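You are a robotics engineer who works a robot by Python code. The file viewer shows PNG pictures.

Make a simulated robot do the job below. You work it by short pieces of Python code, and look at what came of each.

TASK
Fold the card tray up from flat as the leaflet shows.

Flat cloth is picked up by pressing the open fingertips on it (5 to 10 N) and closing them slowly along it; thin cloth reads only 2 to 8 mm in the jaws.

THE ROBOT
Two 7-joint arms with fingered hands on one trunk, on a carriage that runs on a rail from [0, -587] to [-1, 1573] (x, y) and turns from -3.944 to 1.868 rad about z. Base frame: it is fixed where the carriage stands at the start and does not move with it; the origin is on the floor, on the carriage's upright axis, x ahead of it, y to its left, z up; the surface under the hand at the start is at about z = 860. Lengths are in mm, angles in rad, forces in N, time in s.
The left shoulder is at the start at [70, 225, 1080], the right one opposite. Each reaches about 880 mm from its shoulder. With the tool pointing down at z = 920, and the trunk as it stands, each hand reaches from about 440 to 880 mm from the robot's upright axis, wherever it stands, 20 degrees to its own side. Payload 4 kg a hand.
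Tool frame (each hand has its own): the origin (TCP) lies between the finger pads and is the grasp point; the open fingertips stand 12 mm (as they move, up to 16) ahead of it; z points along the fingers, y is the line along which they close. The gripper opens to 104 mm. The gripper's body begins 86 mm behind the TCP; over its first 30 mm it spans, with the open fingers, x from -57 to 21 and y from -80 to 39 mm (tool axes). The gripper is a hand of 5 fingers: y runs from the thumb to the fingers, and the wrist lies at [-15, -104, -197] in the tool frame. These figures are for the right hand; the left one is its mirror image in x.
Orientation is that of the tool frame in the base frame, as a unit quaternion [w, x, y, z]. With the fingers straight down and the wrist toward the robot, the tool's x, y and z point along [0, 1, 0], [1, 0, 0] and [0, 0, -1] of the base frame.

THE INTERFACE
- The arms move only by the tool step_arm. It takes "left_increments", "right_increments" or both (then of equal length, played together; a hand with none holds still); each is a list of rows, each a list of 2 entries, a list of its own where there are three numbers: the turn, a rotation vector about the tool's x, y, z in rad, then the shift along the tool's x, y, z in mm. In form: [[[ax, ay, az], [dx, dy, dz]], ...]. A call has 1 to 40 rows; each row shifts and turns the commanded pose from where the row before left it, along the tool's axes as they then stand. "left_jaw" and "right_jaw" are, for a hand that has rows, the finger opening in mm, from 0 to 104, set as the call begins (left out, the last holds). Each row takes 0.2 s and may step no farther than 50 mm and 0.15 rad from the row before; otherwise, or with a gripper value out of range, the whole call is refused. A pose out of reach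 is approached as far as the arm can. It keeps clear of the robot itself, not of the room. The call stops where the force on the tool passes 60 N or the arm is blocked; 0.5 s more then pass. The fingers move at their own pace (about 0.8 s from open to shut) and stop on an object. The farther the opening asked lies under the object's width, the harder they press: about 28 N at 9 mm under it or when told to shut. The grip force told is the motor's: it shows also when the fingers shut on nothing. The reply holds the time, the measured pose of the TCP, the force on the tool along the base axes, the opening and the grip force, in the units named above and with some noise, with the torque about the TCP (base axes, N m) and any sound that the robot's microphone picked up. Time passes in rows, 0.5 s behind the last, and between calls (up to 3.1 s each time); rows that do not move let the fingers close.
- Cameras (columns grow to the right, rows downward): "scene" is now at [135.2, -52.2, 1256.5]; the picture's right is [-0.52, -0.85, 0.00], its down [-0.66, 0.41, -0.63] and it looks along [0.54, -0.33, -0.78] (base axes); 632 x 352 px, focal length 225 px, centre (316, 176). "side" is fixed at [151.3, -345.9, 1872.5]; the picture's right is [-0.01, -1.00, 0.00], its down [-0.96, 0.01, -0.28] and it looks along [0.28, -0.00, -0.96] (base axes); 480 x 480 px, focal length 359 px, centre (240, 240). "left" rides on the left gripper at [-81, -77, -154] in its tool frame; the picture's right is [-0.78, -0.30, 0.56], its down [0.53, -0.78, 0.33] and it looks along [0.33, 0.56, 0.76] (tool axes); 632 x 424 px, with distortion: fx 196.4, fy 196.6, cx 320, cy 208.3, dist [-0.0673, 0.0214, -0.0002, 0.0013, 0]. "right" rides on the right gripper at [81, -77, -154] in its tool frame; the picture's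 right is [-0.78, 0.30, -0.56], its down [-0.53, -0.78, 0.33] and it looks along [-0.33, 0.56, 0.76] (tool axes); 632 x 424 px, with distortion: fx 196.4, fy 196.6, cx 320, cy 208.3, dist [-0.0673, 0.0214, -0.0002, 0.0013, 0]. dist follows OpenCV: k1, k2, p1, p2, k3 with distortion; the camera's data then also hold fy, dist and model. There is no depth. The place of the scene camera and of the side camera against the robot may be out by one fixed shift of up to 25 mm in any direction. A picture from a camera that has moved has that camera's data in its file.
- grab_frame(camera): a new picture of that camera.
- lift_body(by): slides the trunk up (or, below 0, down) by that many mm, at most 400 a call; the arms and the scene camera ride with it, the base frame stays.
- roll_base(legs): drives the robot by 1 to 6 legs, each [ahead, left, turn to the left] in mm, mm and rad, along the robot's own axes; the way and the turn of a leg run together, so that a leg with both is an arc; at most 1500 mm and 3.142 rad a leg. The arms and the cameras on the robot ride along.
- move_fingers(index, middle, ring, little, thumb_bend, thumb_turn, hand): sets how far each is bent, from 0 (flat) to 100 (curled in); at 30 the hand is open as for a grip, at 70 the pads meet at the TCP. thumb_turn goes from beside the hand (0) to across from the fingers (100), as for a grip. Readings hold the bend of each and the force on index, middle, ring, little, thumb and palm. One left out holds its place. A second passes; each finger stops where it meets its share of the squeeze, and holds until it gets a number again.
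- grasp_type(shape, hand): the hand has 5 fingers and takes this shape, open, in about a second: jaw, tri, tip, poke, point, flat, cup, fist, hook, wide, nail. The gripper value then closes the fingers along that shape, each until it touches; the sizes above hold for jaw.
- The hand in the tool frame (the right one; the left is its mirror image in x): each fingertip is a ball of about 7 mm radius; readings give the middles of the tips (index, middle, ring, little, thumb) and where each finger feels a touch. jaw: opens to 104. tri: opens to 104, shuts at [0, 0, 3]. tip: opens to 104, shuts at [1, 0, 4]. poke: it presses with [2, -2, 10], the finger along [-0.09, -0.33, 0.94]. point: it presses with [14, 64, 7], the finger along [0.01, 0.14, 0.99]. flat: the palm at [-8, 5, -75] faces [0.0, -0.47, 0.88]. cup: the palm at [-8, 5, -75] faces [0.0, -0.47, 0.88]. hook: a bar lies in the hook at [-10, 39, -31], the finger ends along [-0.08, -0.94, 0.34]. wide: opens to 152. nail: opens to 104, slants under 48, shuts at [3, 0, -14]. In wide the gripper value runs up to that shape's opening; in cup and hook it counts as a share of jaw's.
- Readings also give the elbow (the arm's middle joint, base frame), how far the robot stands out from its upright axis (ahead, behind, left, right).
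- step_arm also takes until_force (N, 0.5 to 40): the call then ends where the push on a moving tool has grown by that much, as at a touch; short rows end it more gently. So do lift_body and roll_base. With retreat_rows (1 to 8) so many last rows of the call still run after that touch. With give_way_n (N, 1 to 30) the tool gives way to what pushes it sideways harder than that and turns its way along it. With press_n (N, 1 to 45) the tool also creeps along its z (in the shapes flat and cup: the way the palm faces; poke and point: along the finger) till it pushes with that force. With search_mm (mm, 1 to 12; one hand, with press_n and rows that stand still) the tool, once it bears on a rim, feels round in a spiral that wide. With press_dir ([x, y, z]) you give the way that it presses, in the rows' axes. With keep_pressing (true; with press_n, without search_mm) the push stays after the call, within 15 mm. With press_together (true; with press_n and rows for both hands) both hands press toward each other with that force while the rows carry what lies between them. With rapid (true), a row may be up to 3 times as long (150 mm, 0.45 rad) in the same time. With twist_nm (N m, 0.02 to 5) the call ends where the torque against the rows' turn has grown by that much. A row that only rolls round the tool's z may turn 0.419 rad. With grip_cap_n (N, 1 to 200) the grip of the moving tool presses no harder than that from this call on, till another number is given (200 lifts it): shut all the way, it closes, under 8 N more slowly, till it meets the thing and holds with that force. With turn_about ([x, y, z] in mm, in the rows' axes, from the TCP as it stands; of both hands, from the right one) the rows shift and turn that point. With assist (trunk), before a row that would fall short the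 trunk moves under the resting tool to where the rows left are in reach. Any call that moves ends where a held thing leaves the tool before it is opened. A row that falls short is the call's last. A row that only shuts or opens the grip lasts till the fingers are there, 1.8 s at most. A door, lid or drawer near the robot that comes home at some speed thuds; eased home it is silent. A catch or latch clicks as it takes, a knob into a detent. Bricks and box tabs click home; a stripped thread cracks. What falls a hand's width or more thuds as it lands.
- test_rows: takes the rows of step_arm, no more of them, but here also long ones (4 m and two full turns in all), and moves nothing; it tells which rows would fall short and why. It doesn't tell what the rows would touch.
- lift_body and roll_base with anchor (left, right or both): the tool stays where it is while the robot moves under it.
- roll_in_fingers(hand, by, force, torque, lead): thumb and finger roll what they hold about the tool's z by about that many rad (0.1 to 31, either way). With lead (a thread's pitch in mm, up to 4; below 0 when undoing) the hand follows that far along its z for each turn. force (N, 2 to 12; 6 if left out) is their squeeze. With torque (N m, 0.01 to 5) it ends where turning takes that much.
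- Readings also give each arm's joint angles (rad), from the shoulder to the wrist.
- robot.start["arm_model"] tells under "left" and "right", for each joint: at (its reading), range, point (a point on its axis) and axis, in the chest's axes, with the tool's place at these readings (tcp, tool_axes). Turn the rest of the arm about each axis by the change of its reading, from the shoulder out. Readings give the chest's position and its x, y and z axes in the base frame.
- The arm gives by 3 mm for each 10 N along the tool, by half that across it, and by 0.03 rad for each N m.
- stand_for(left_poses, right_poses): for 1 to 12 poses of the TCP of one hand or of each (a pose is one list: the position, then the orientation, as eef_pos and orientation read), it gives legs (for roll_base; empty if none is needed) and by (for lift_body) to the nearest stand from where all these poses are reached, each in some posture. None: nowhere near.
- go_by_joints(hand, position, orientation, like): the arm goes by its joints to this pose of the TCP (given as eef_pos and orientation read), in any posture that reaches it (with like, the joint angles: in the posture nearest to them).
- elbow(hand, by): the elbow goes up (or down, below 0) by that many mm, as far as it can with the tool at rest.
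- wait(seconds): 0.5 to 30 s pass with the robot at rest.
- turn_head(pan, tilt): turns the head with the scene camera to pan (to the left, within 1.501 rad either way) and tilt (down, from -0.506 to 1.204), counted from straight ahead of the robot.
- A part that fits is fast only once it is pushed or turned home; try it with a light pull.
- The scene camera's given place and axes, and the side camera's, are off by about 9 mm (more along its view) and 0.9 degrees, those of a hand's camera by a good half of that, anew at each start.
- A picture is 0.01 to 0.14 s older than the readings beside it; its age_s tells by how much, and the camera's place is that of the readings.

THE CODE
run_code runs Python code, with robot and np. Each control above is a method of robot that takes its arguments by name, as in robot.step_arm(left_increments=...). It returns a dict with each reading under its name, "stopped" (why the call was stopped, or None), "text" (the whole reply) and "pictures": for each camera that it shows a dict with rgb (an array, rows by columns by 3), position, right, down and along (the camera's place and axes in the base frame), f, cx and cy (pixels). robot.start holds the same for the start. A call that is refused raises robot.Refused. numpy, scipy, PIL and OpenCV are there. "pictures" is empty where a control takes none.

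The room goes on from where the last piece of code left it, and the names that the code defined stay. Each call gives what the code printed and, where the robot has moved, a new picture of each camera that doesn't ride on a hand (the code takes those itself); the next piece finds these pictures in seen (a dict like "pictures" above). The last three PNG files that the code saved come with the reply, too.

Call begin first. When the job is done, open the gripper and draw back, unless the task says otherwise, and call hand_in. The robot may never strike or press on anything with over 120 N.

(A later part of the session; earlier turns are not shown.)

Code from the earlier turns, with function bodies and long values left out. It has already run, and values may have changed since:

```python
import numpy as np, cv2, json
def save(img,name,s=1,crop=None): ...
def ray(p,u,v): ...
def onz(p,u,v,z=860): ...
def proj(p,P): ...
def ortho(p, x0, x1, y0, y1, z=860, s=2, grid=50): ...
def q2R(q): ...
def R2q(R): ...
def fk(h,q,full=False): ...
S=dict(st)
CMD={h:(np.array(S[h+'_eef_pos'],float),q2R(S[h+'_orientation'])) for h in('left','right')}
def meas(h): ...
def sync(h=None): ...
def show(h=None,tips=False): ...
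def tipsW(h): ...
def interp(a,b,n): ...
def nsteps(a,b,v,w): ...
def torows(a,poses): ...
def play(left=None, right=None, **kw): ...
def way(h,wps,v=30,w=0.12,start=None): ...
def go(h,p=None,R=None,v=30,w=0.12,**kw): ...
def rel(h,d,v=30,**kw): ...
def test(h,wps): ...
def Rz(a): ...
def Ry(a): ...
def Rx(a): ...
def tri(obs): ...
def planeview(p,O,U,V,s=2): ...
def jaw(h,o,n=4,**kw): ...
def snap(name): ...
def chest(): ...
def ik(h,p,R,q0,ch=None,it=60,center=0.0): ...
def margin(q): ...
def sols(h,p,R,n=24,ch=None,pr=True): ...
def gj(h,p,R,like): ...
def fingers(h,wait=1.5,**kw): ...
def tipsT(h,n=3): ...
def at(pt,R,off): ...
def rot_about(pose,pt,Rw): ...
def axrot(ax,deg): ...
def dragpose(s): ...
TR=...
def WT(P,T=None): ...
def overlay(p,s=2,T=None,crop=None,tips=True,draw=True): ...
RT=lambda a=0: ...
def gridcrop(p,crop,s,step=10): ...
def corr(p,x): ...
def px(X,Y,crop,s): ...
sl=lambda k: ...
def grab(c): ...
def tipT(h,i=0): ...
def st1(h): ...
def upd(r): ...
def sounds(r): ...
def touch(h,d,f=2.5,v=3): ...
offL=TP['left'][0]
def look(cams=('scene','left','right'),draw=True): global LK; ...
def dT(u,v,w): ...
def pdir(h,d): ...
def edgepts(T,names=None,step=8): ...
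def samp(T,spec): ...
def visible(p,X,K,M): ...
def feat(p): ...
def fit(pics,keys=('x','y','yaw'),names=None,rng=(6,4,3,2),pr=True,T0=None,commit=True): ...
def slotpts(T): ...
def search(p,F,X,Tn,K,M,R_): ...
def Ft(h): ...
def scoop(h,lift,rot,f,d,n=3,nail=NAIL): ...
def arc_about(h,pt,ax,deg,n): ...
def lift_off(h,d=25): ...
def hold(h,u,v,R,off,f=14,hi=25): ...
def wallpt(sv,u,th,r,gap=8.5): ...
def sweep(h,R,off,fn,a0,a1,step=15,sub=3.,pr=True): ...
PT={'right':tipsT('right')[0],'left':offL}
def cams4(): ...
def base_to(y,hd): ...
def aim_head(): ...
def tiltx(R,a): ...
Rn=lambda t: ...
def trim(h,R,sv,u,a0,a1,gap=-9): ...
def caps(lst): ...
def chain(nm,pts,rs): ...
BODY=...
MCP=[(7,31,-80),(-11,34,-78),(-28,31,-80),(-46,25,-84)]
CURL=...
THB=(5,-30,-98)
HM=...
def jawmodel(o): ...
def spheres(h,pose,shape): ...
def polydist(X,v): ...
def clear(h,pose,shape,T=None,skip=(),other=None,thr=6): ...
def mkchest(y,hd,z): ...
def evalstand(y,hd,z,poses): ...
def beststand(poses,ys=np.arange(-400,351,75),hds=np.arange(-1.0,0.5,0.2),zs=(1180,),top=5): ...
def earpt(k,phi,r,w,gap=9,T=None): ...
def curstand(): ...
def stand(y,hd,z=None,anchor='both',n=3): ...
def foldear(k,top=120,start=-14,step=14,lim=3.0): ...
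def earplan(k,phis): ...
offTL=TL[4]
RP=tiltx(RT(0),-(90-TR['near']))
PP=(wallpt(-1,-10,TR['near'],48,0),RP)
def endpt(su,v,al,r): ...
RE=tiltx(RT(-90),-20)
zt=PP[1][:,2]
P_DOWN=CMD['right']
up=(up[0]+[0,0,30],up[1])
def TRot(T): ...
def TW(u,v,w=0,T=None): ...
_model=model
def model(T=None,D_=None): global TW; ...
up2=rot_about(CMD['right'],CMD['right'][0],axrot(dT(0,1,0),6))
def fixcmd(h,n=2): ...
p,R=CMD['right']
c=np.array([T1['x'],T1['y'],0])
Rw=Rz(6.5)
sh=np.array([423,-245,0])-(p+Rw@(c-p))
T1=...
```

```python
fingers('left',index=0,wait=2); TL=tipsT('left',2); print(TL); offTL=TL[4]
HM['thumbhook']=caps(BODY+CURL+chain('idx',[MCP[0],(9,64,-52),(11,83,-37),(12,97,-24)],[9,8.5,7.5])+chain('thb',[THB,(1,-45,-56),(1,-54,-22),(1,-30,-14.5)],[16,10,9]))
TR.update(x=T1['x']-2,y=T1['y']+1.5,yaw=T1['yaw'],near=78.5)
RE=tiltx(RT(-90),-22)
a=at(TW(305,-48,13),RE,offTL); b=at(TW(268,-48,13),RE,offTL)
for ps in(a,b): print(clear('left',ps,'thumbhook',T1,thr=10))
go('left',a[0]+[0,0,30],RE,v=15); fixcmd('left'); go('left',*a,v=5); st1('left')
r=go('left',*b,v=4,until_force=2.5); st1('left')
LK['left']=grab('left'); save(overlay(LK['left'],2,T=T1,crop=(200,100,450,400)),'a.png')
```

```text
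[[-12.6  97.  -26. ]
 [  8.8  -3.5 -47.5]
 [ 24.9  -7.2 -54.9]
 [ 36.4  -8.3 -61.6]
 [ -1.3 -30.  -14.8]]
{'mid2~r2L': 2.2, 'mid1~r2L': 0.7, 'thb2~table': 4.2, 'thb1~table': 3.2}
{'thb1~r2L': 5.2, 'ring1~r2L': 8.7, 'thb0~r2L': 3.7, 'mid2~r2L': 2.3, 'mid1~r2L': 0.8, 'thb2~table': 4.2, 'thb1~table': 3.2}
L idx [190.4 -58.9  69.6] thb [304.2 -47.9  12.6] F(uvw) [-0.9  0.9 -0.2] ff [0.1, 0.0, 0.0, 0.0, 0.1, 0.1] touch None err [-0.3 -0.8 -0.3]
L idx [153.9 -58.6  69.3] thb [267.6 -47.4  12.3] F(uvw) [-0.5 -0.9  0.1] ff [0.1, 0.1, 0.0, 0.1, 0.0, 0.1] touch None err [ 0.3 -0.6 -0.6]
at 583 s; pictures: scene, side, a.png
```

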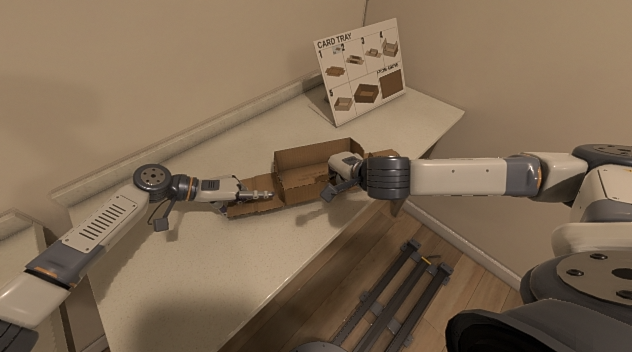

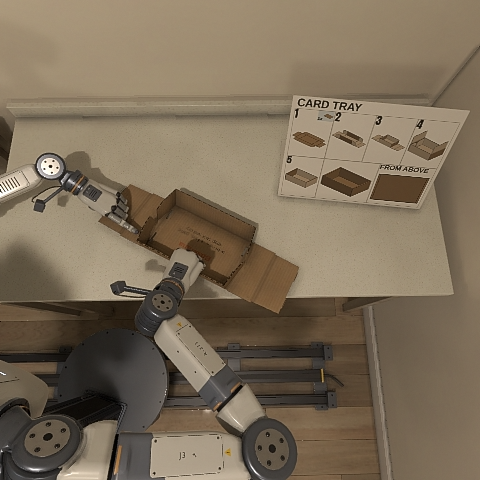

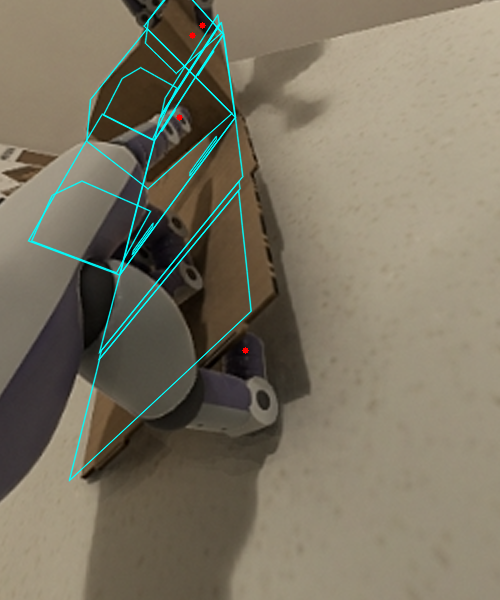

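```python
play(right=way('right',[(CMD['right'][0]+dT(0,-8,-36),None)],v=3)); st1('right'); st1('left')
touch('right',[0,0,-12],3,v=1.5); st1('right'); st1('left')
T1=fit(cams4(),keys=('x','y','z','yaw','pit','rol','near','far','endL','endR'),rng=(12,10,8,6,4,3,2),T0=dict(TR,endL=9.),commit=False)
```

```text
R idx [ -5.7 -79.8  41.9] thb [-14.1 -90.5  39.9] F(uvw) [-0.   0.4  0.4] ff [10.9, 3.7, 0.3, 0.0, 14.8, 0.1] touch [[4.4, -2.4, 3.7], [-10.0, -5.3, 4.6], [-27.3, -6.2, 1.4], None, [-1.7, -7.5, 2.9]] err [-0.5  0.9  1. ]
L idx [153.7 -58.   71.9] thb [267.9 -47.5  12.1] F(uvw) [-0.2 -0.6 -0.3] ff [0.0, 0.1, 0.1, 0.0, 0.4, 0.0] touch [None, None, None, None, [-1.5, -27.2, -21.1]] err [ 0.5 -0.3 -0.8]
STOPPED stopped in row 5 (right hand): the force on the tool changed by as much as was asked; the commanded pose now lies on the row's line, as far along as the tool got
R idx [ -6.4 -78.5  37.8] thb [-13.1 -89.3  36. ] F(uvw) [-0.6 -0.1  0.7] ff [10.7, 3.8, 1.3, 0.0, 15.3, 0.0] touch [[5.0, -3.9, 3.6], [-10.7, -4.9, 5.0], [-27.1, -5.8, 0.6], None, [-1.1, -7.1, 2.6]] err [0. 0. 0.]
L idx [154.7 -58.   69.1] thb [267.9 -47.5  12.1] F(uvw) [-0.7  0.9 -1.5] ff [0.1, 0.0, 0.0, 0.1, 0.3, 0.0] touch [None, None, None, None, [-0.8, -25.7, -20.6]] err [ 0.4 -0.3 -0.8]
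fit {'x': 422.0, 'y': -242.0, 'z': 859.0, 'yaw': -25.9, 'pit': 0.1, 'rol': 0.1, 'near': 80.0, 'far': 84.4, 'endL': 9.6, 'endR': 1.4} n 743 med 0.54
at 588 s; pictures: scene, side
```

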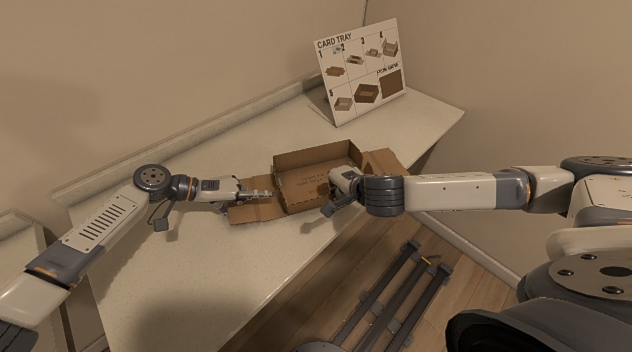

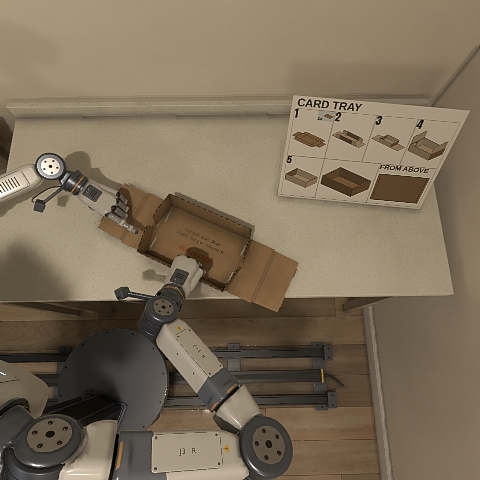

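```python
TR.update({k:T1[k] for k in('x','y','yaw','near','far','endL','endR')})
jaw('right',34,6,grip_cap_n=200); st1('right')
play(right=way('right',[(CMD['right'][0]-CMD['right'][1][:,2]*75,None)],v=8)); fixcmd('right')
go('right',[*CMD['right'][0][:2],TR['z']+130],None)
upd(robot.grasp_type(shape='point',hand='right')); jaw('left',45,6)
go('right',*at(TW(0,-25,125),RT(70),PT['right'])); hold('right',0,-25,RT(70),PT['right'],12)
fit(cams4(),keys=('x','y','yaw','near','far','endL','eNL','eFL'))
TL=tipsT('left',2); offTL=TL[4]; print(TL); st1('left')
```

```text
R idx [ -2.6 -60.1  41.4] thb [ -13.1 -107.2   33.8] F(uvw) [-0.1 -0.3 -0.1] ff [0.0, 0.0, 0.0, 0.0, 0.1, 0.0] touch None err [-1.6  0.3  0.3]
STOPPED stopped in row 9 (right hand): the force on the tool changed by as much as was asked; the commanded pose now lies on the row's line, as far along as the tool got
R idx [  2.  -23.9   7.4] thb [-27.  -40.1  33.6] F(uvw) [-1.7 -1.3 10.1] ff [10.5, 0.0, 0.0, 0.1, 0.1, 0.1] touch [[17.0, 67.4, 4.2], None, None, None, None] err [0. 0. 0.]
fit {'x': 415.7, 'y': -250.2, 'yaw': -25.5, 'near': 80.1, 'far': 87.2, 'endL': 8.7, 'eNL': 86.0, 'eFL': 83.1} n 746 med 0.69
[[ -0.9  29.5 -13.7]
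 [  8.2  -4.3 -46.9]
 [ 24.4  -6.5 -55.7]
 [ 35.8  -7.8 -61.9]
 [ -0.6 -30.  -16. ]]
L idx [219.8 -28.7  35.8] thb [275.5 -23.3  15.5] F(uvw) [ 0.6 -0.8  0.2] ff [0.1, 0.1, 0.1, 0.0, 0.3, 0.0] touch [None, None, None, None, [-1.5, -25.4, -21.0]] err [-0.2 -0.   1.5]
at 607 s; pictures: scene, side
```

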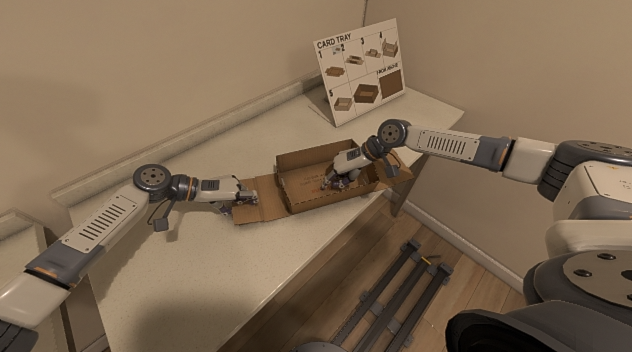

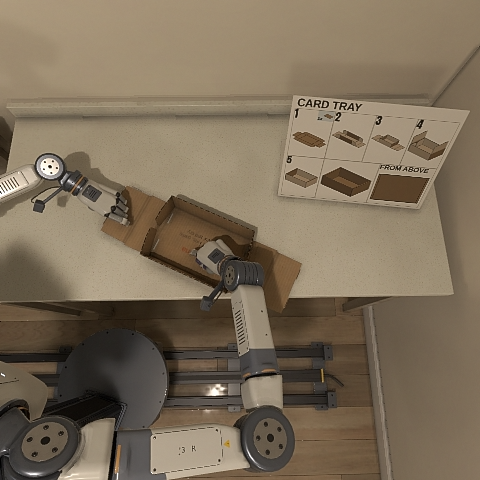

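```python
RE=tiltx(RT(-90),-22)
go('left',*at(endpt(1,-20,7,137),RE,offTL),v=4); st1('left')
ok=sweep('left',RE,offTL,lambda t:endpt(1,-15,t,137),7,55,step=12,sub=2.5)
TR.update(endL=50.,r1L=10.,r2L=10.)
fit(cams4(),keys=('x','y','yaw','endL','r1L','r2L'),rng=(12,10,8,6,4,3,2))
look(('scene',))
```

```text
L idx [206.6 -20.2  36.6] thb [262.9 -20.2  14.8] F(uvw) [-0.1 -0.5 -0.6] ff [0.1, 0.0, 0.0, 0.0, 0.4, 0.1] touch [None, None, None, None, [-1.1, -26.6, -20.7]] err [-0.2 -0.4  0.7]
a 19 tip [255.  -14.6  43. ] F [-0.3  0.1 -0.9] ff [0.1, 0.0, 0.1, 0.1, 0.9, 0.0] other [-1.5 -1.  12. ]
a 31 tip [244.7 -13.5  68.8] F [ 0.5 -0.9 -1.5] ff [0.0, 0.0, 0.1, 0.1, 1.2, 0.0] other [-1.5 -1.1 11.7]
a 43 tip [228.2 -14.5  92.3] F [ 0.5  0.2 -0.7] ff [0.0, 0.0, 0.0, 0.0, 1.1, 0.0] other [-1.5 -3.2 12.1]
a 55 tip [207.3 -14.3 112.2] F [ 0.4 -0.5 -0.3] ff [0.0, 0.0, 0.0, 0.0, 1.1, 0.0] other [-0.9 -1.  11.7]
fit {'x': 415.7, 'y': -251.1, 'yaw': -25.7, 'endL': 49.0, 'r1L': 3.3, 'r2L': 14.5} n 719 med 0.79
at 615 s; pictures: scene, side, a.png
```

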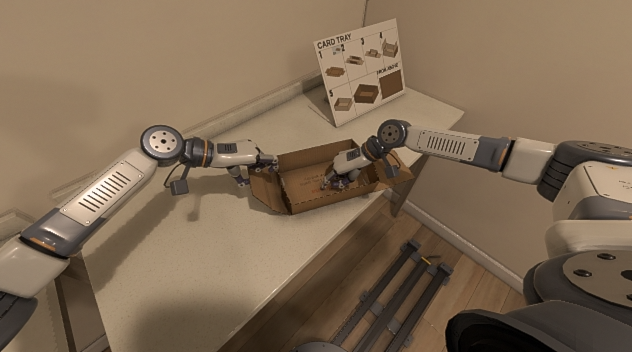

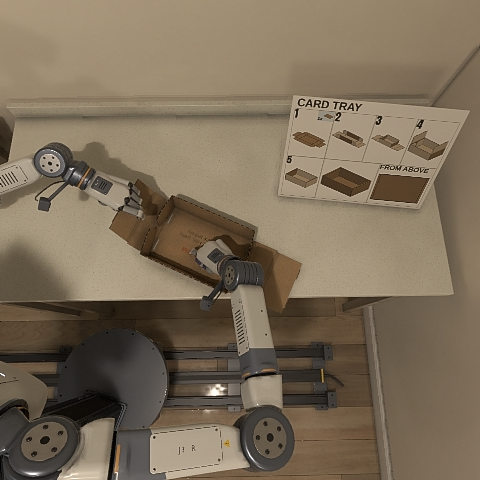

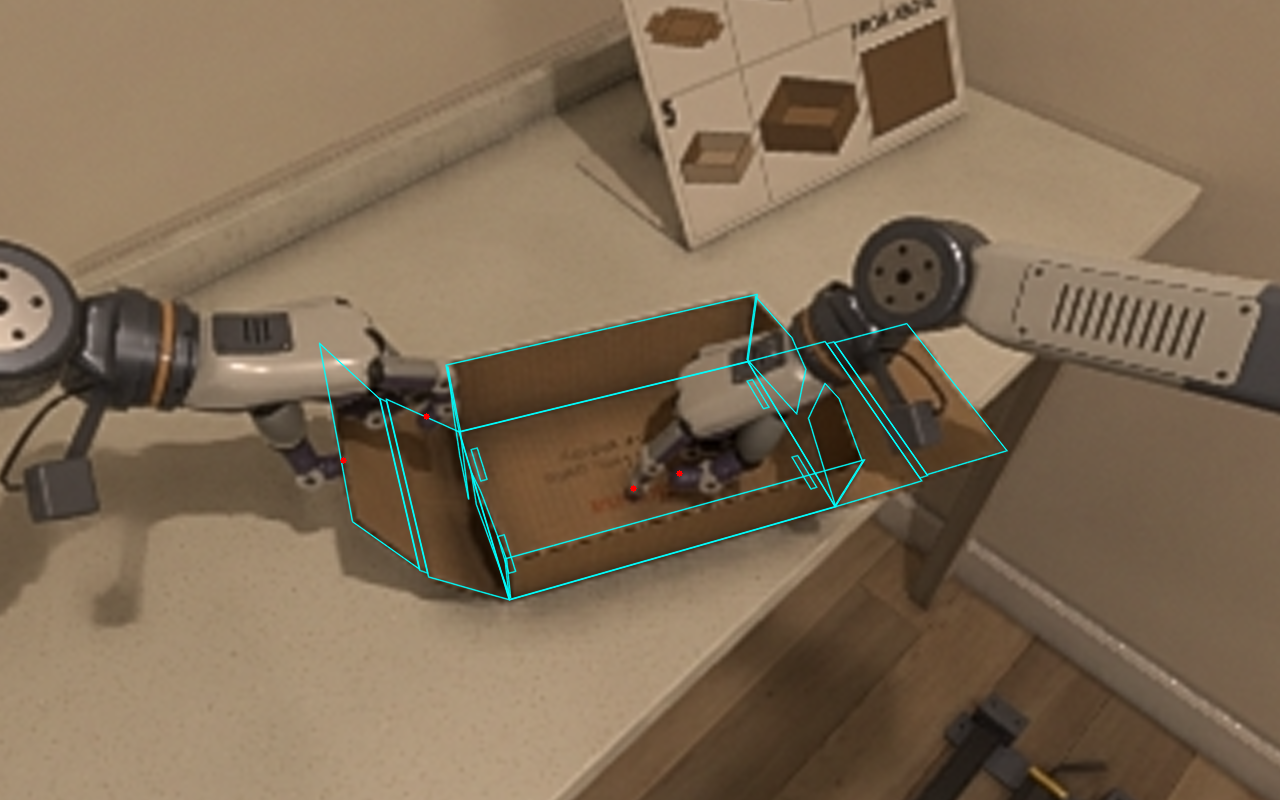

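```python
ok=sweep('left',RE,offTL,lambda t:endpt(1,-15,t,136),55,99,step=11,sub=2.5)
TR.update(endL=88.,r1L=12.,r2L=12.,eNL=89.,eFL=89.)
fit(cams4(),keys=('x','y','yaw','endL','r1L','r2L','near','far'),rng=(10,8,6,4,3,2))
look(('scene','right'))
```

```text
a 66 tip [182.6 -15.  124.5] F [ 0.8 -0.2 -0.5] ff [0.0, 0.0, 0.0, 0.0, 0.9, 0.0] other [-1.  -1.3 12.7]
a 77 tip [158.9 -14.5 133.9] F [ 0.9  0.2 -0.9] ff [0.1, 0.0, 0.0, 0.1, 0.8, 0.1] other [-1.6 -1.3 11.2]
a 88 tip [133.1 -14.1 136.4] F [ 0.6 -0.4  0.1] ff [0.1, 0.0, 0.0, 0.1, 0.7, 0.1] other [-0.9 -1.6 13.1]
a 99 tip [106.7 -15.  134.7] F [3.1 0.8 1.8] ff [0.0, 0.0, 0.1, 0.0, 2.2, 0.1] other [-1.5 -1.4 11.8]
fit {'x': 417.2, 'y': -251.4, 'yaw': -25.5, 'endL': 89.2, 'r1L': 6.9, 'r2L': 27.0, 'near': 78.8, 'far': 88.8} n 683 med 0.79
at 620 s; pictures: scene, side, a.png, b.png
```

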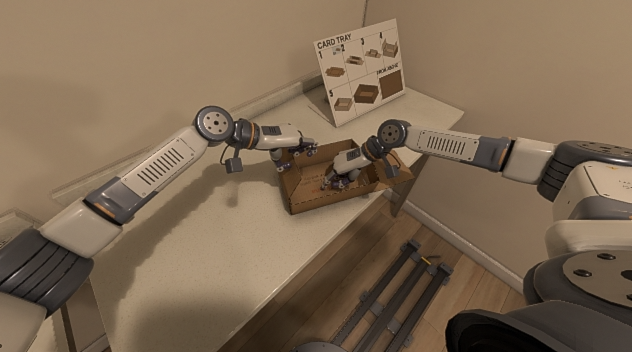

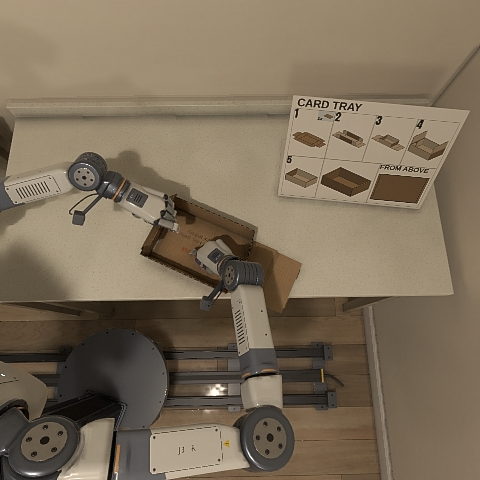

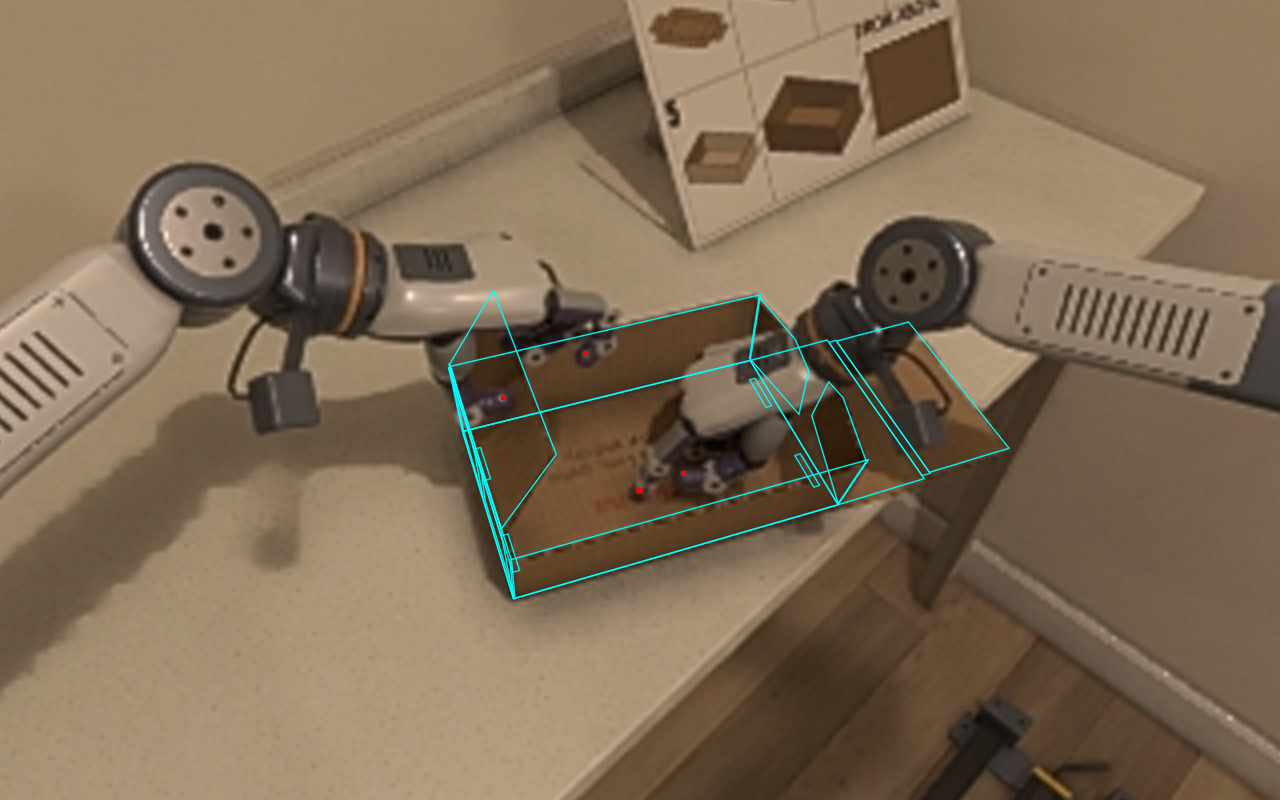

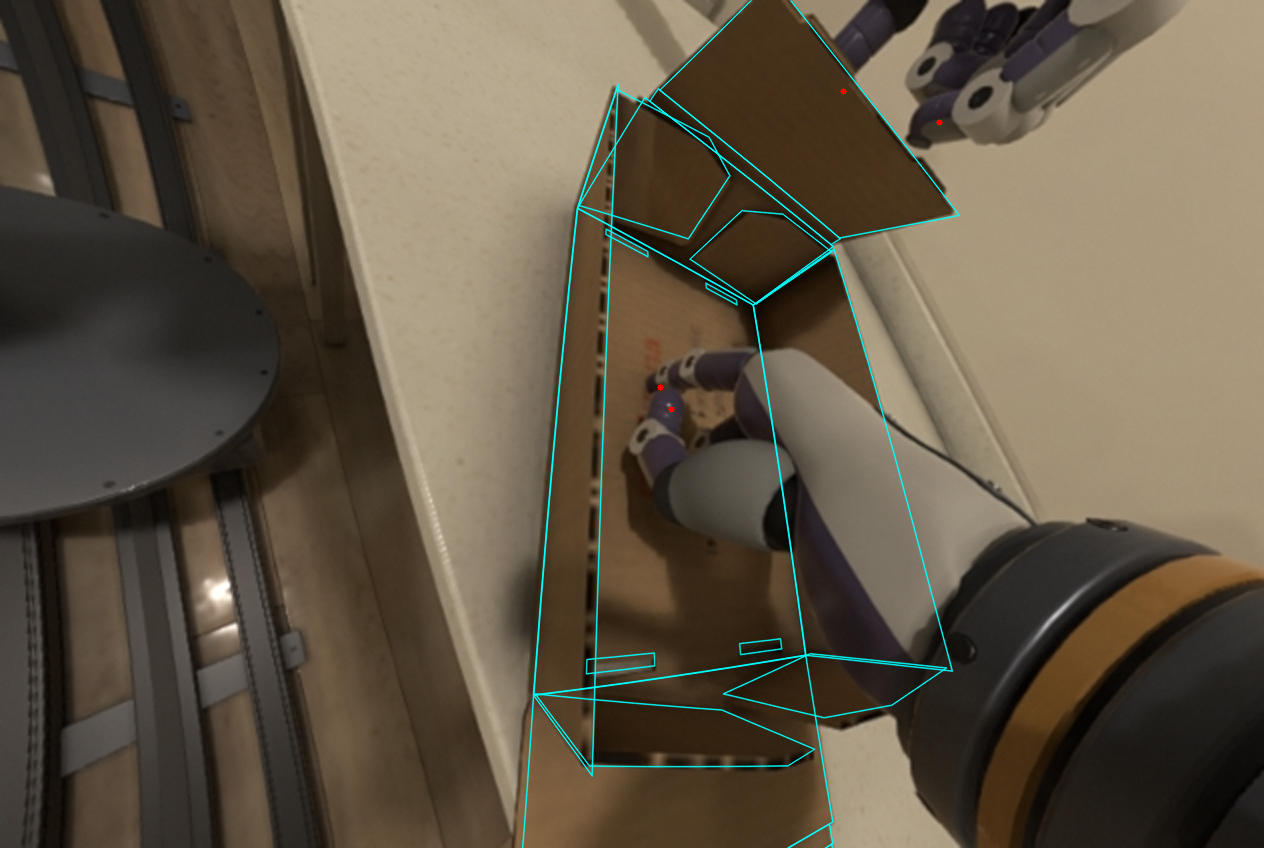

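```python
ok=sweep('left',RE,offTL,lambda t:endpt(1,-15,t,136),99,43,step=14,sub=2.5)
rel('left',dT(25,0,0),v=8); rel('left',dT(10,0,70),v=15)
TR.update(endL=58.,r1L=3.,r2L=5.)
fit(cams4(),keys=('x','y','yaw','endL','r1L','r2L','near','far'),rng=(12,10,8,6,4,3,2))
fit(cams4(),keys=('eNL','eFL','eNR','eFR'),rng=(4,3,2))
look(('side',))
```

```text
a 85 tip [138.7 -15.3 134.5] F [ 0.5  0.3 -0.1] ff [0.0, 0.1, 0.0, 0.0, 0.5, 0.1] other [-1.5 -1.3 12.7]
a 71 tip [172.  -13.4 128.3] F [ 0.7  0.2 -0.4] ff [0.0, 0.0, 0.0, 0.0, 0.3, 0.1] other [-0.8 -1.  11.9]
a 57 tip [201.6 -13.5 114.3] F [ 0.6  0.3 -0.7] ff [0.0, 0.0, 0.0, 0.0, 0.0, 0.0] other [-1.1 -1.  11.1]
a 43 tip [225.  -15.2  90.9] F [-0.7  0.8  0.5] ff [0.0, 0.1, 0.1, 0.0, 0.0, 0.0] other [-0.  -0.8 12.3]
fit {'x': 415.9, 'y': -250.0, 'yaw': -25.5, 'endL': 50.0, 'r1L': 23.7, 'r2L': -24.8, 'near': 80.2, 'far': 84.5} n 789 med 0.77
fit {'eNL': 87.0, 'eFL': 86.6, 'eNR': 81.4, 'eFR': 81.5} n 792 med 0.75
at 630 s; pictures: scene, side, a.png
```

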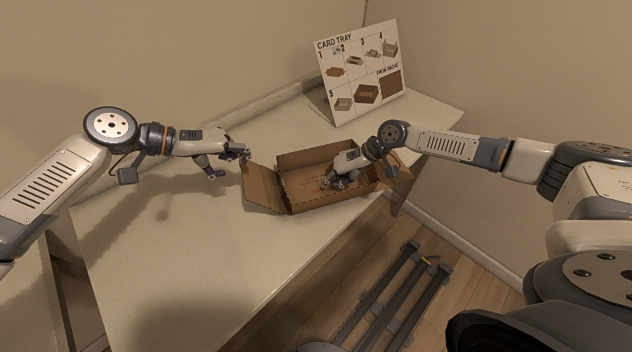

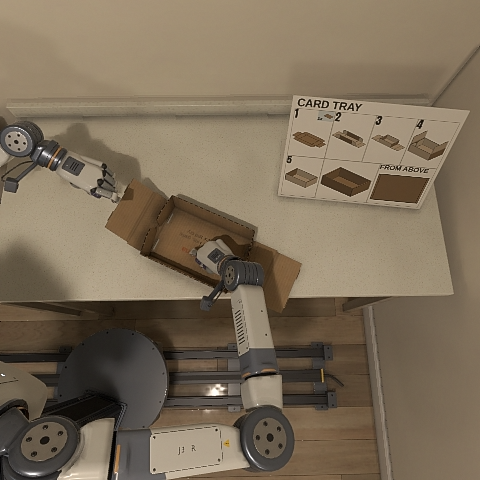

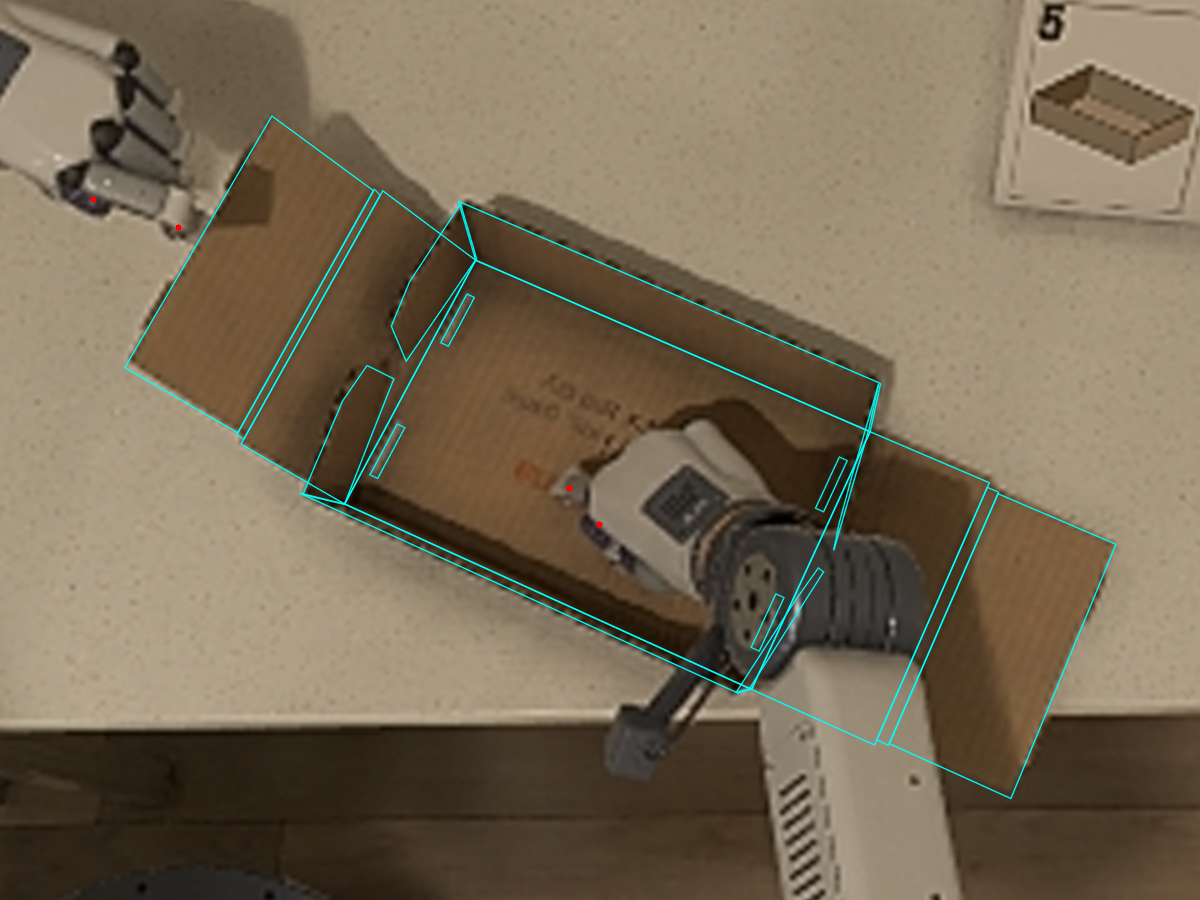

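```python
TR.update(r1L=0.,r2L=0.,endL=51.)
lift_off('right',30); rel('right',[0,0,120],v=20); fixcmd('right')
upd(robot.grasp_type(shape='point',hand='left')); upd(robot.grasp_type(shape='nail',hand='right')); jaw('right',45,8)
offT=tipsT('right',2)[4]; print(offT)
for psi,u,v in((-35,-10,15),(-45,-20,10),(-60,-30,0),(-75,-30,-20)):
    print(psi,clear('left',at(TW(u,v,7),RT(psi),offL),'point',thr=22,skip=('idx2','idx1')))
HOLD_L=at(TW(-20,10,7),RT(-45),offL)
RER=lambda t:tiltx(RT(90),-30+min(8,max(0,t)*0.3))
plan=[at(TW(-300,-52,-14),RER(0),offT),at(TW(-266,-52,-14),RER(0),offT)]+[at(endpt(-1,-20,t,137),RER(t),offT) for t in(30,65,99)]
for ps,th,dl in zip(plan,(0,0,24,58,89),(0,0,18,18,34)): print(clear('right',ps,'nail',dict(TR,endR=th,r1R=dl/2,r2R=dl/2),other=('left',HOLD_L,'point'),thr=10))
o=beststand({'right':plan,'left':[HOLD_L]},ys=np.arange(-300,151,50),hds=np.arange(-0.9,0.31,0.15),zs=(1180,1250))
```

```text
[  1.3 -29.2 -14.4]
-35 {'thb0~near': 20.0}
-45 {}
-60 {}
-75 {}
{'idx2~r2R': 6.2, 'mid2~r2R': 9.9, 'mid1~r2R': 8.4}
{'idx2~r1R': 7.7, 'thb2~r2R': 4.0, 'idx2~r2R': 6.2, 'thb1~r2R': 5.1, 'thb0~r2R': 7.8, 'mid2~r2R': 9.8, 'mid1~r2R': 8.3}
{'thb2~r2R': -4.4, 'thb1~r2R': 8.4}
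{'thb2~r2R': -7.1}
{'thb2~r2R': 2.0}
[(np.float64(0.44), 82, 0, -0.6, 1250), (np.float64(0.41), 113, 0, -0.45, 1250), (np.float64(0.35), 112, 0, -0.3, 1250), (np.float64(0.33), 85, -50, -0.3, 1250), (np.float64(0.32), 103, 50, -0.45, 1180)]
at 640 s; pictures: scene, side
```

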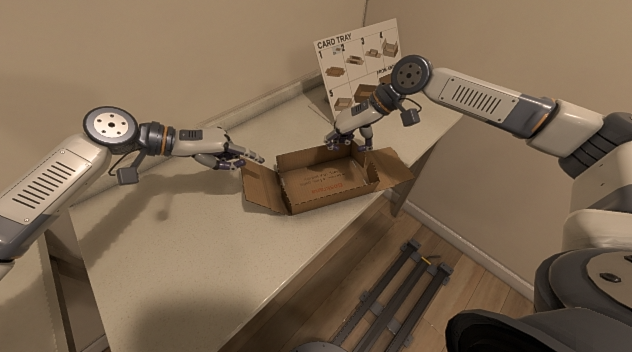

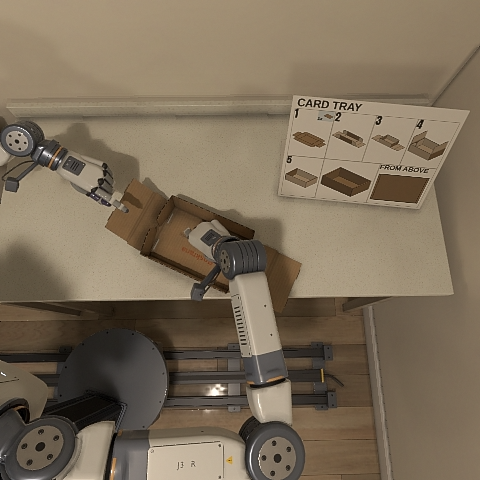

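```python
SHP={'left':'point','right':'nail'}
def safe(h,wps,v=25,w=0.1,thr=4,skip=(),**kw):
    ps=way(h,wps,v,w); o='left' if h=='right' else 'right'
    for i,pp in enumerate(ps):
        c=clear(h,pp,SHP[h],other=(o,meas(o),SHP[o]),thr=thr,skip=skip)
        if c: raise RuntimeError('path %d/%d %s'%(i,len(ps),c))
    r=play(**{h:ps},**kw)
    if r['stopped'] and 'until_force' not in kw: raise RuntimeError(r['stopped'])
    return r
safe('left',[(CMD['left'][0]+[0,0,40],None),at(TW(150,-20,210),RT(-60),offL)])
safe('right',[at(TW(-200,-50,150),RT(80),offT)])
stand(0,-0.48); 
safe('left',[at(TW(-20,10,150),RT(-45),offL),at(TW(-20,10,40),RT(-45),offL)]); fixcmd('left'); hold('left',-20,10,RT(-45),offL,12)
fit(cams4(),keys=('x','y','yaw','endL','near','far','eNR','eFR'))
a=at(TW(-303,-52,-14),RER(0),offT); b=at(TW(-266,-52,-14),RER(0),offT)
safe('right',[(a[0]+[0,0,60],a[1])]); fixcmd('right'); safe('right',[a],v=8); st1('right')
r=go('right',*b,v=4,until_force=2.5); st1('right')
look(('right',))
```

```text
stand (4.3, -0.476, 1250.6) {'left': array([-0.9,  0.1, -0.1]), 'right': array([ 0.2, -1.3,  4.1])}
STOPPED stopped in row 9 (left hand): the force on the tool changed by as much as was asked; the commanded pose now lies on the row's line, as far along as the tool got
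L idx [-21.5  10.8   7. ] thb [ -0.6 -17.   32.9] F(uvw) [ 3.8 -1.5 11.5] ff [12.0, 0.0, 0.0, 0.0, 0.0, 0.0] touch [[-15.6, 66.8, 5.1], None, None, None, None] err [0. 0. 0.]
fit {'x': 416.0, 'y': -252.0, 'yaw': -25.5, 'endL': 48.4, 'near': 79.9, 'far': 86.6, 'eNR': 83.5, 'eFR': 82.4} n 748 med 0.74
Traceback (most recent call last):
  File "code62", line 17, in <module>
    safe('right',[(a[0]+[0,0,60],a[1])]); fixcmd('right'); safe('right',[a],v=8); st1('right')
                                                           ~~~~^^^^^^^^^^^^^^^^^
  File "code62", line 7, in safe
    if c: raise RuntimeError('path %d/%d %s'%(i,len(ps),c))
          ^^^^^^^^^^^^^^^^^^^^^^^^^^^^^^^^^^^^^^^^^^^^^^^^^
RuntimeError: path 7/8 {'idx2~r2R': 3.2}
at 666 s; pictures: scene, side
```

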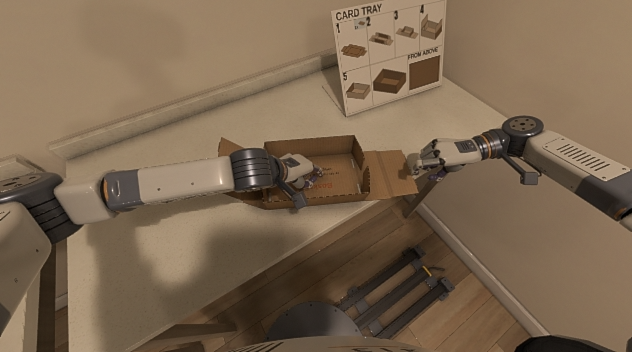

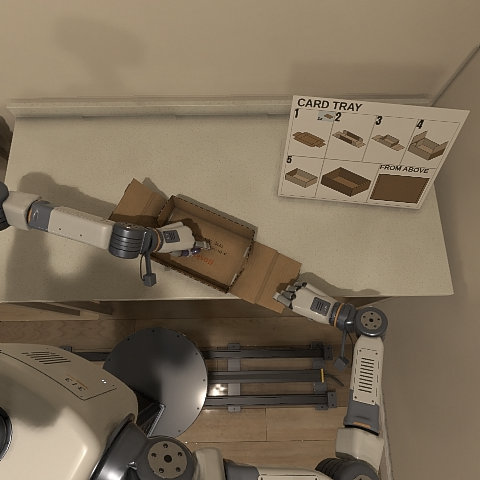

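```python
TR['endR']=0.
safe('right',[a],v=8,thr=2); st1('right')
r=go('right',*b,v=4,until_force=2.5); st1('right')
if not r['stopped']:
    ok=sweep('right',RER,offT,lambda t:endpt(-1,np.interp(t,[10,50],[-52,-20]),t,138 if t<20 else 137),-5,55,step=12,sub=2.5)
    TR.update(endR=49.,r1R=8.,r2R=10.)
    fit(cams4(),keys=('x','y','yaw','endR','r2R'),rng=(12,10,8,6,4,3,2))
look(('scene',))
```

```text
R idx [-251.7  -51.7   16.2] thb [-303.2  -51.8  -12.7] F(uvw) [0.2 0.6 0.3] ff [0.0, 0.1, 0.0, 0.0, 0.0, 0.0] touch None err [ 0.1 -0.3  1.5]
R idx [-213.2  -51.3   15.3] thb [-264.8  -51.4  -13.4] F(uvw) [ 0.5 -0.1  0.3] ff [0.0, 0.0, 0.0, 0.0, 0.0, 0.0] touch None err [1.1 0.8 0.7]
a 7 tip [-263.4  -52.4   15.9] F [-0.3  0.6 -1.8] ff [0.0, 0.0, 0.0, 0.0, 0.8, 0.1] other [ 0.9 -0.6 11.8]
a 19 tip [-255.4  -44.9   44. ] F [ 0.7 -0.6 -1.4] ff [0.0, 0.0, 0.0, 0.0, 0.8, 0.0] other [ 1.8 -1.2 11.5]
a 31 tip [-244.1  -34.8   71.3] F [ 0.3  0.3 -0.9] ff [0.0, 0.1, 0.1, 0.1, 1.0, 0.0] other [ 0.7 -0.3 11.6]
a 43 tip [-228.   -26.7   93.2] F [-0.5  0.   0.4] ff [0.0, 0.0, 0.0, 0.0, 1.1, 0.0] other [ 1.8  0.8 11.5]
a 55 tip [-206.7  -20.6  110.7] F [-1.2  0.1  0.5] ff [0.1, 0.1, 0.1, 0.1, 0.9, 0.0] other [ 1.5  0.2 12.7]
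fit {'x': 417.2, 'y': -250.9, 'yaw': -25.5, 'endR': 51.7, 'r2R': 6.1} n 692 med 0.8
at 678 s; pictures: scene, side, a.png
```

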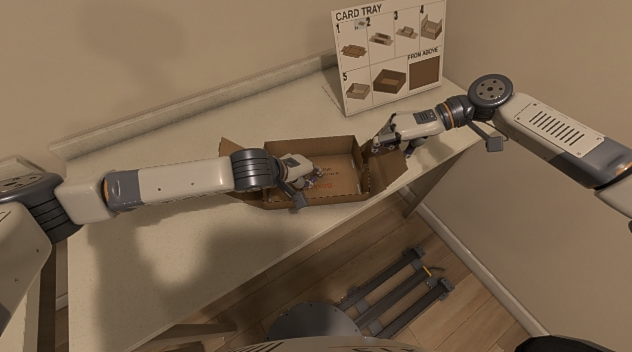

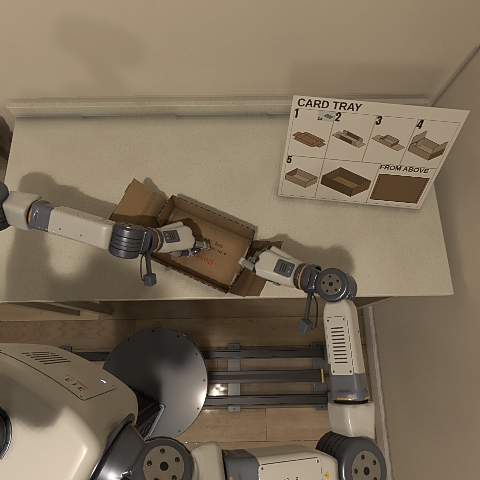

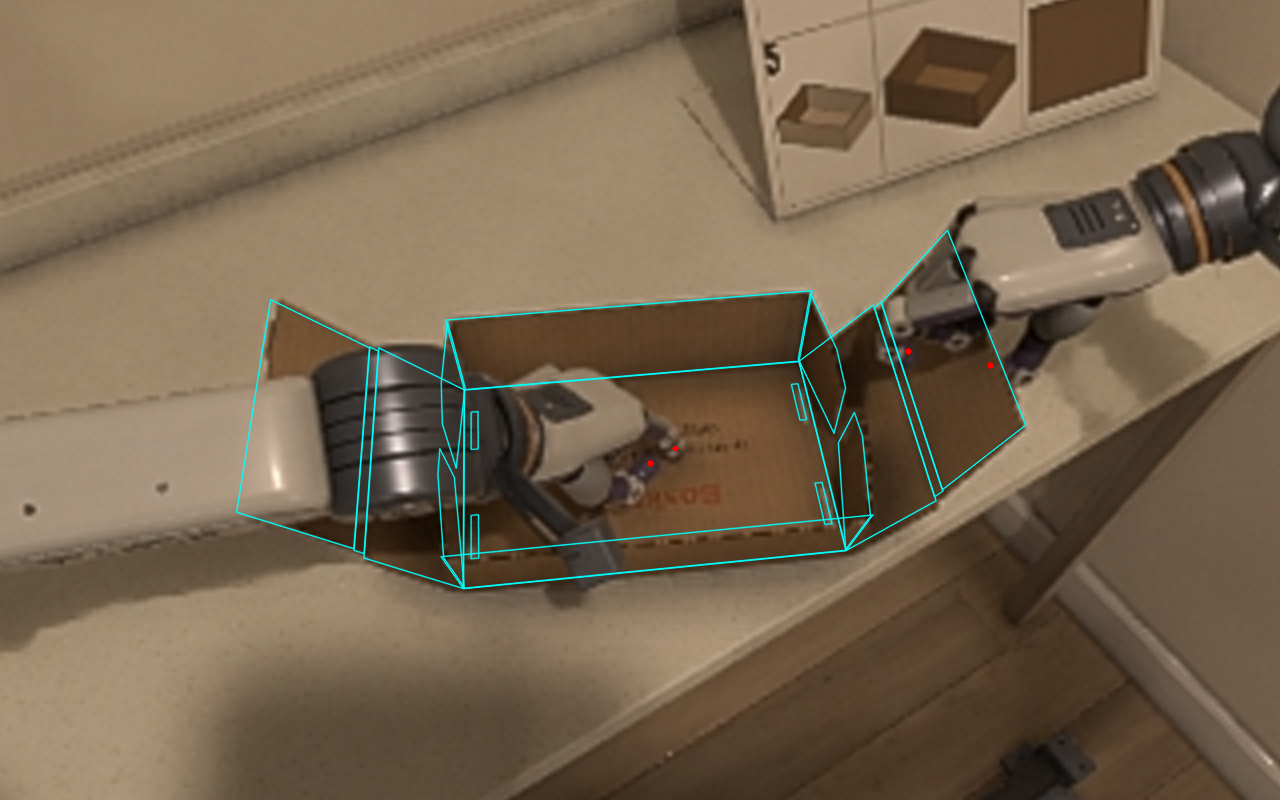

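```python
print(clear('right',at(endpt(-1,-20,99,136),RER(99),offT),'nail',dict(TR,endR=89,r1R=15,r2R=15),other=('left',meas('left'),'point'),thr=15))
ok=sweep('right',RER,offT,lambda t:endpt(-1,-20,t,136),55,99,step=11,sub=2.5)
TR.update(endR=88.,r1R=15.,r2R=15.,eNR=89.,eFR=89.)
fit(cams4(),keys=('x','y','yaw','endR','r2R','near','far'),rng=(10,8,6,4,3,2))
look(('left',))
ok=sweep('right',RER,offT,lambda t:endpt(-1,-20,t,136),99,43,step=28,sub=2.5)
rel('right',dT(-25,0,0),v=8); rel('right',dT(-10,0,70),v=15)
TR.update(endR=50.,r1R=0.,r2R=0.,eNR=86.,eFR=86.)
fit(cams4(),keys=('x','y','yaw','endR','r2R','near','far'),rng=(10,8,6,4,3,2))
```

```text
{'thb2~r2R': -2.5, 'ring2~r2R': 15.0, 'ring1~r2R': 13.5, 'mid2~r2R': 12.5, 'mid1~r2R': 11.0}
a 66 tip [-181.   -18.9  125. ] F [-1.2 -0.1  0. ] ff [0.0, 0.0, 0.0, 0.0, 1.1, 0.1] other [ 0.9 -1.6 12. ]
a 77 tip [-157.4  -20.9  132.4] F [-1.2 -0.4  0.1] ff [0.1, 0.0, 0.0, 0.0, 0.8, 0.0] other [ 1.8 -0.3 12. ]
a 88 tip [-132.2  -20.6  135.4] F [-1.   0.4 -0.7] ff [0.1, 0.0, 0.0, 0.0, 0.9, 0.0] other [ 1.5  0.1 12.1]
a 99 tip [-106.8  -19.9  134.7] F [-1.4  0.   0.5] ff [0.1, 0.2, 0.0, 0.0, 1.7, 0.0] other [ 1.2 -0.6 11.8]
fit {'x': 417.9, 'y': -251.6, 'yaw': -25.4, 'endR': 88.9, 'r2R': 21.2, 'near': 78.3, 'far': 87.7} n 601 med 0.92
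a 71 tip [-170.   -21.5  128.9] F [-0.7  0.1  0.5] ff [0.0, 0.1, 0.0, 0.0, 0.2, 0.1] other [ 0.8 -0.8 11.4]
a 43 tip [-226.4  -21.4   91.4] F [-0.2  0.2  0.4] ff [0.0, 0.0, 0.2, 0.0, 0.1, 0.1] other [ 1.2 -0.8 11. ]
fit {'x': 417.4, 'y': -252.1, 'yaw': -25.5, 'endR': 50.6, 'r2R': -0.3, 'near': 78.3, 'far': 86.5} n 764 med 0.74
at 691 s; pictures: scene, side, a.png
```

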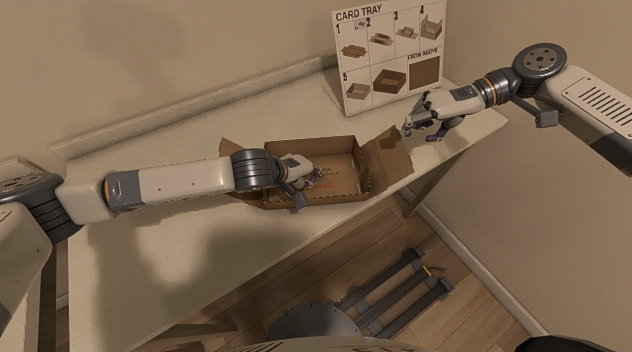

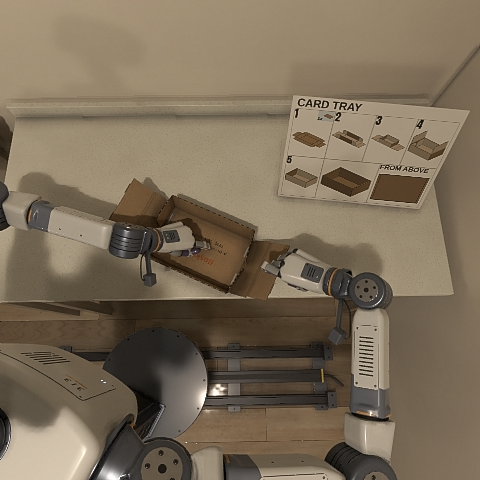

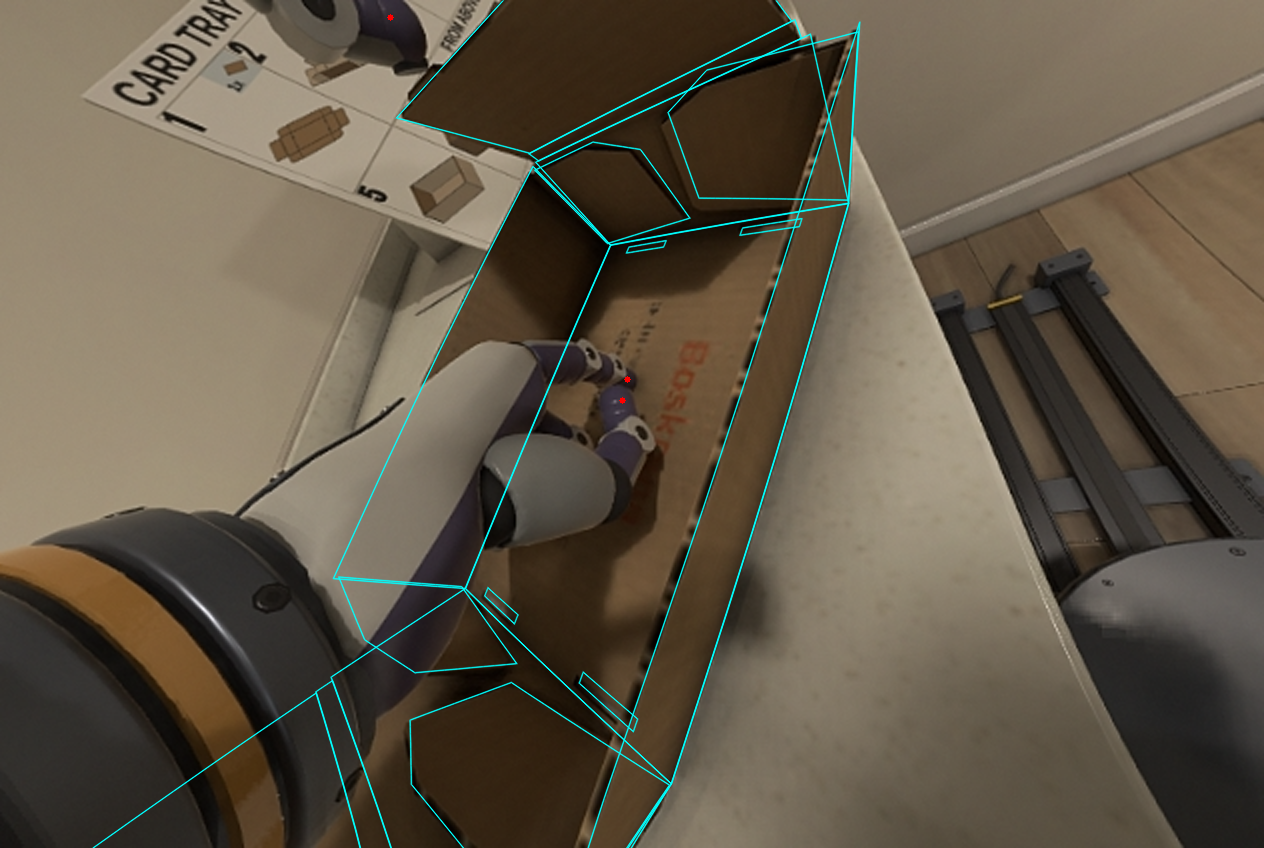

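```python
RN=tiltx(RT(45),-20)
safe('right',[at(TW(-200,-110,200),tiltx(RT(65),-20),offT),at(wallpt(-1,-95,65,58,11)+[0,0,70],RN,offT)]); fixcmd('right')
safe('right',[at(wallpt(-1,-95,65,58,11),RN,offT)],v=10,thr=3)
print(clear('right',at(wallpt(-1,-95,92,58,11),RN,offT),'nail',dict(TR,near=92),other=('left',meas('left'),'point'),thr=8))
sweep('right',RN,offT,lambda t:wallpt(-1,-95,t,58,11),65,93,step=7,sub=2)
TR['near']=92.
fit(cams4(),keys=('x','y','yaw','near','far'),rng=(8,6,4,3,2))
sweep('right',RN,offT,lambda t:wallpt(-1,-95,t,58,11),93,70,step=30,sub=2,pr=False)
TR['near']=87.
fit(cams4(),keys=('x','y','yaw','near','far'),rng=(8,6,4,3,2))
```

```text
Traceback (most recent call last):
  File "code65", line 4, in <module>
    safe('right',[at(wallpt(-1,-95,65,58,11),RN,offT)],v=10,thr=3)
    ~~~~^^^^^^^^^^^^^^^^^^^^^^^^^^^^^^^^^^^^^^^^^^^^^^^^^^^^^^^^^^
  File "code62", line 7, in safe
    if c: raise RuntimeError('path %d/%d %s'%(i,len(ps),c))
          ^^^^^^^^^^^^^^^^^^^^^^^^^^^^^^^^^^^^^^^^^^^^^^^^^
RuntimeError: path 6/7 {'mid2~near': -2.5, 'mid1~near': -4.0}
at 695 s; pictures: scene, side
```

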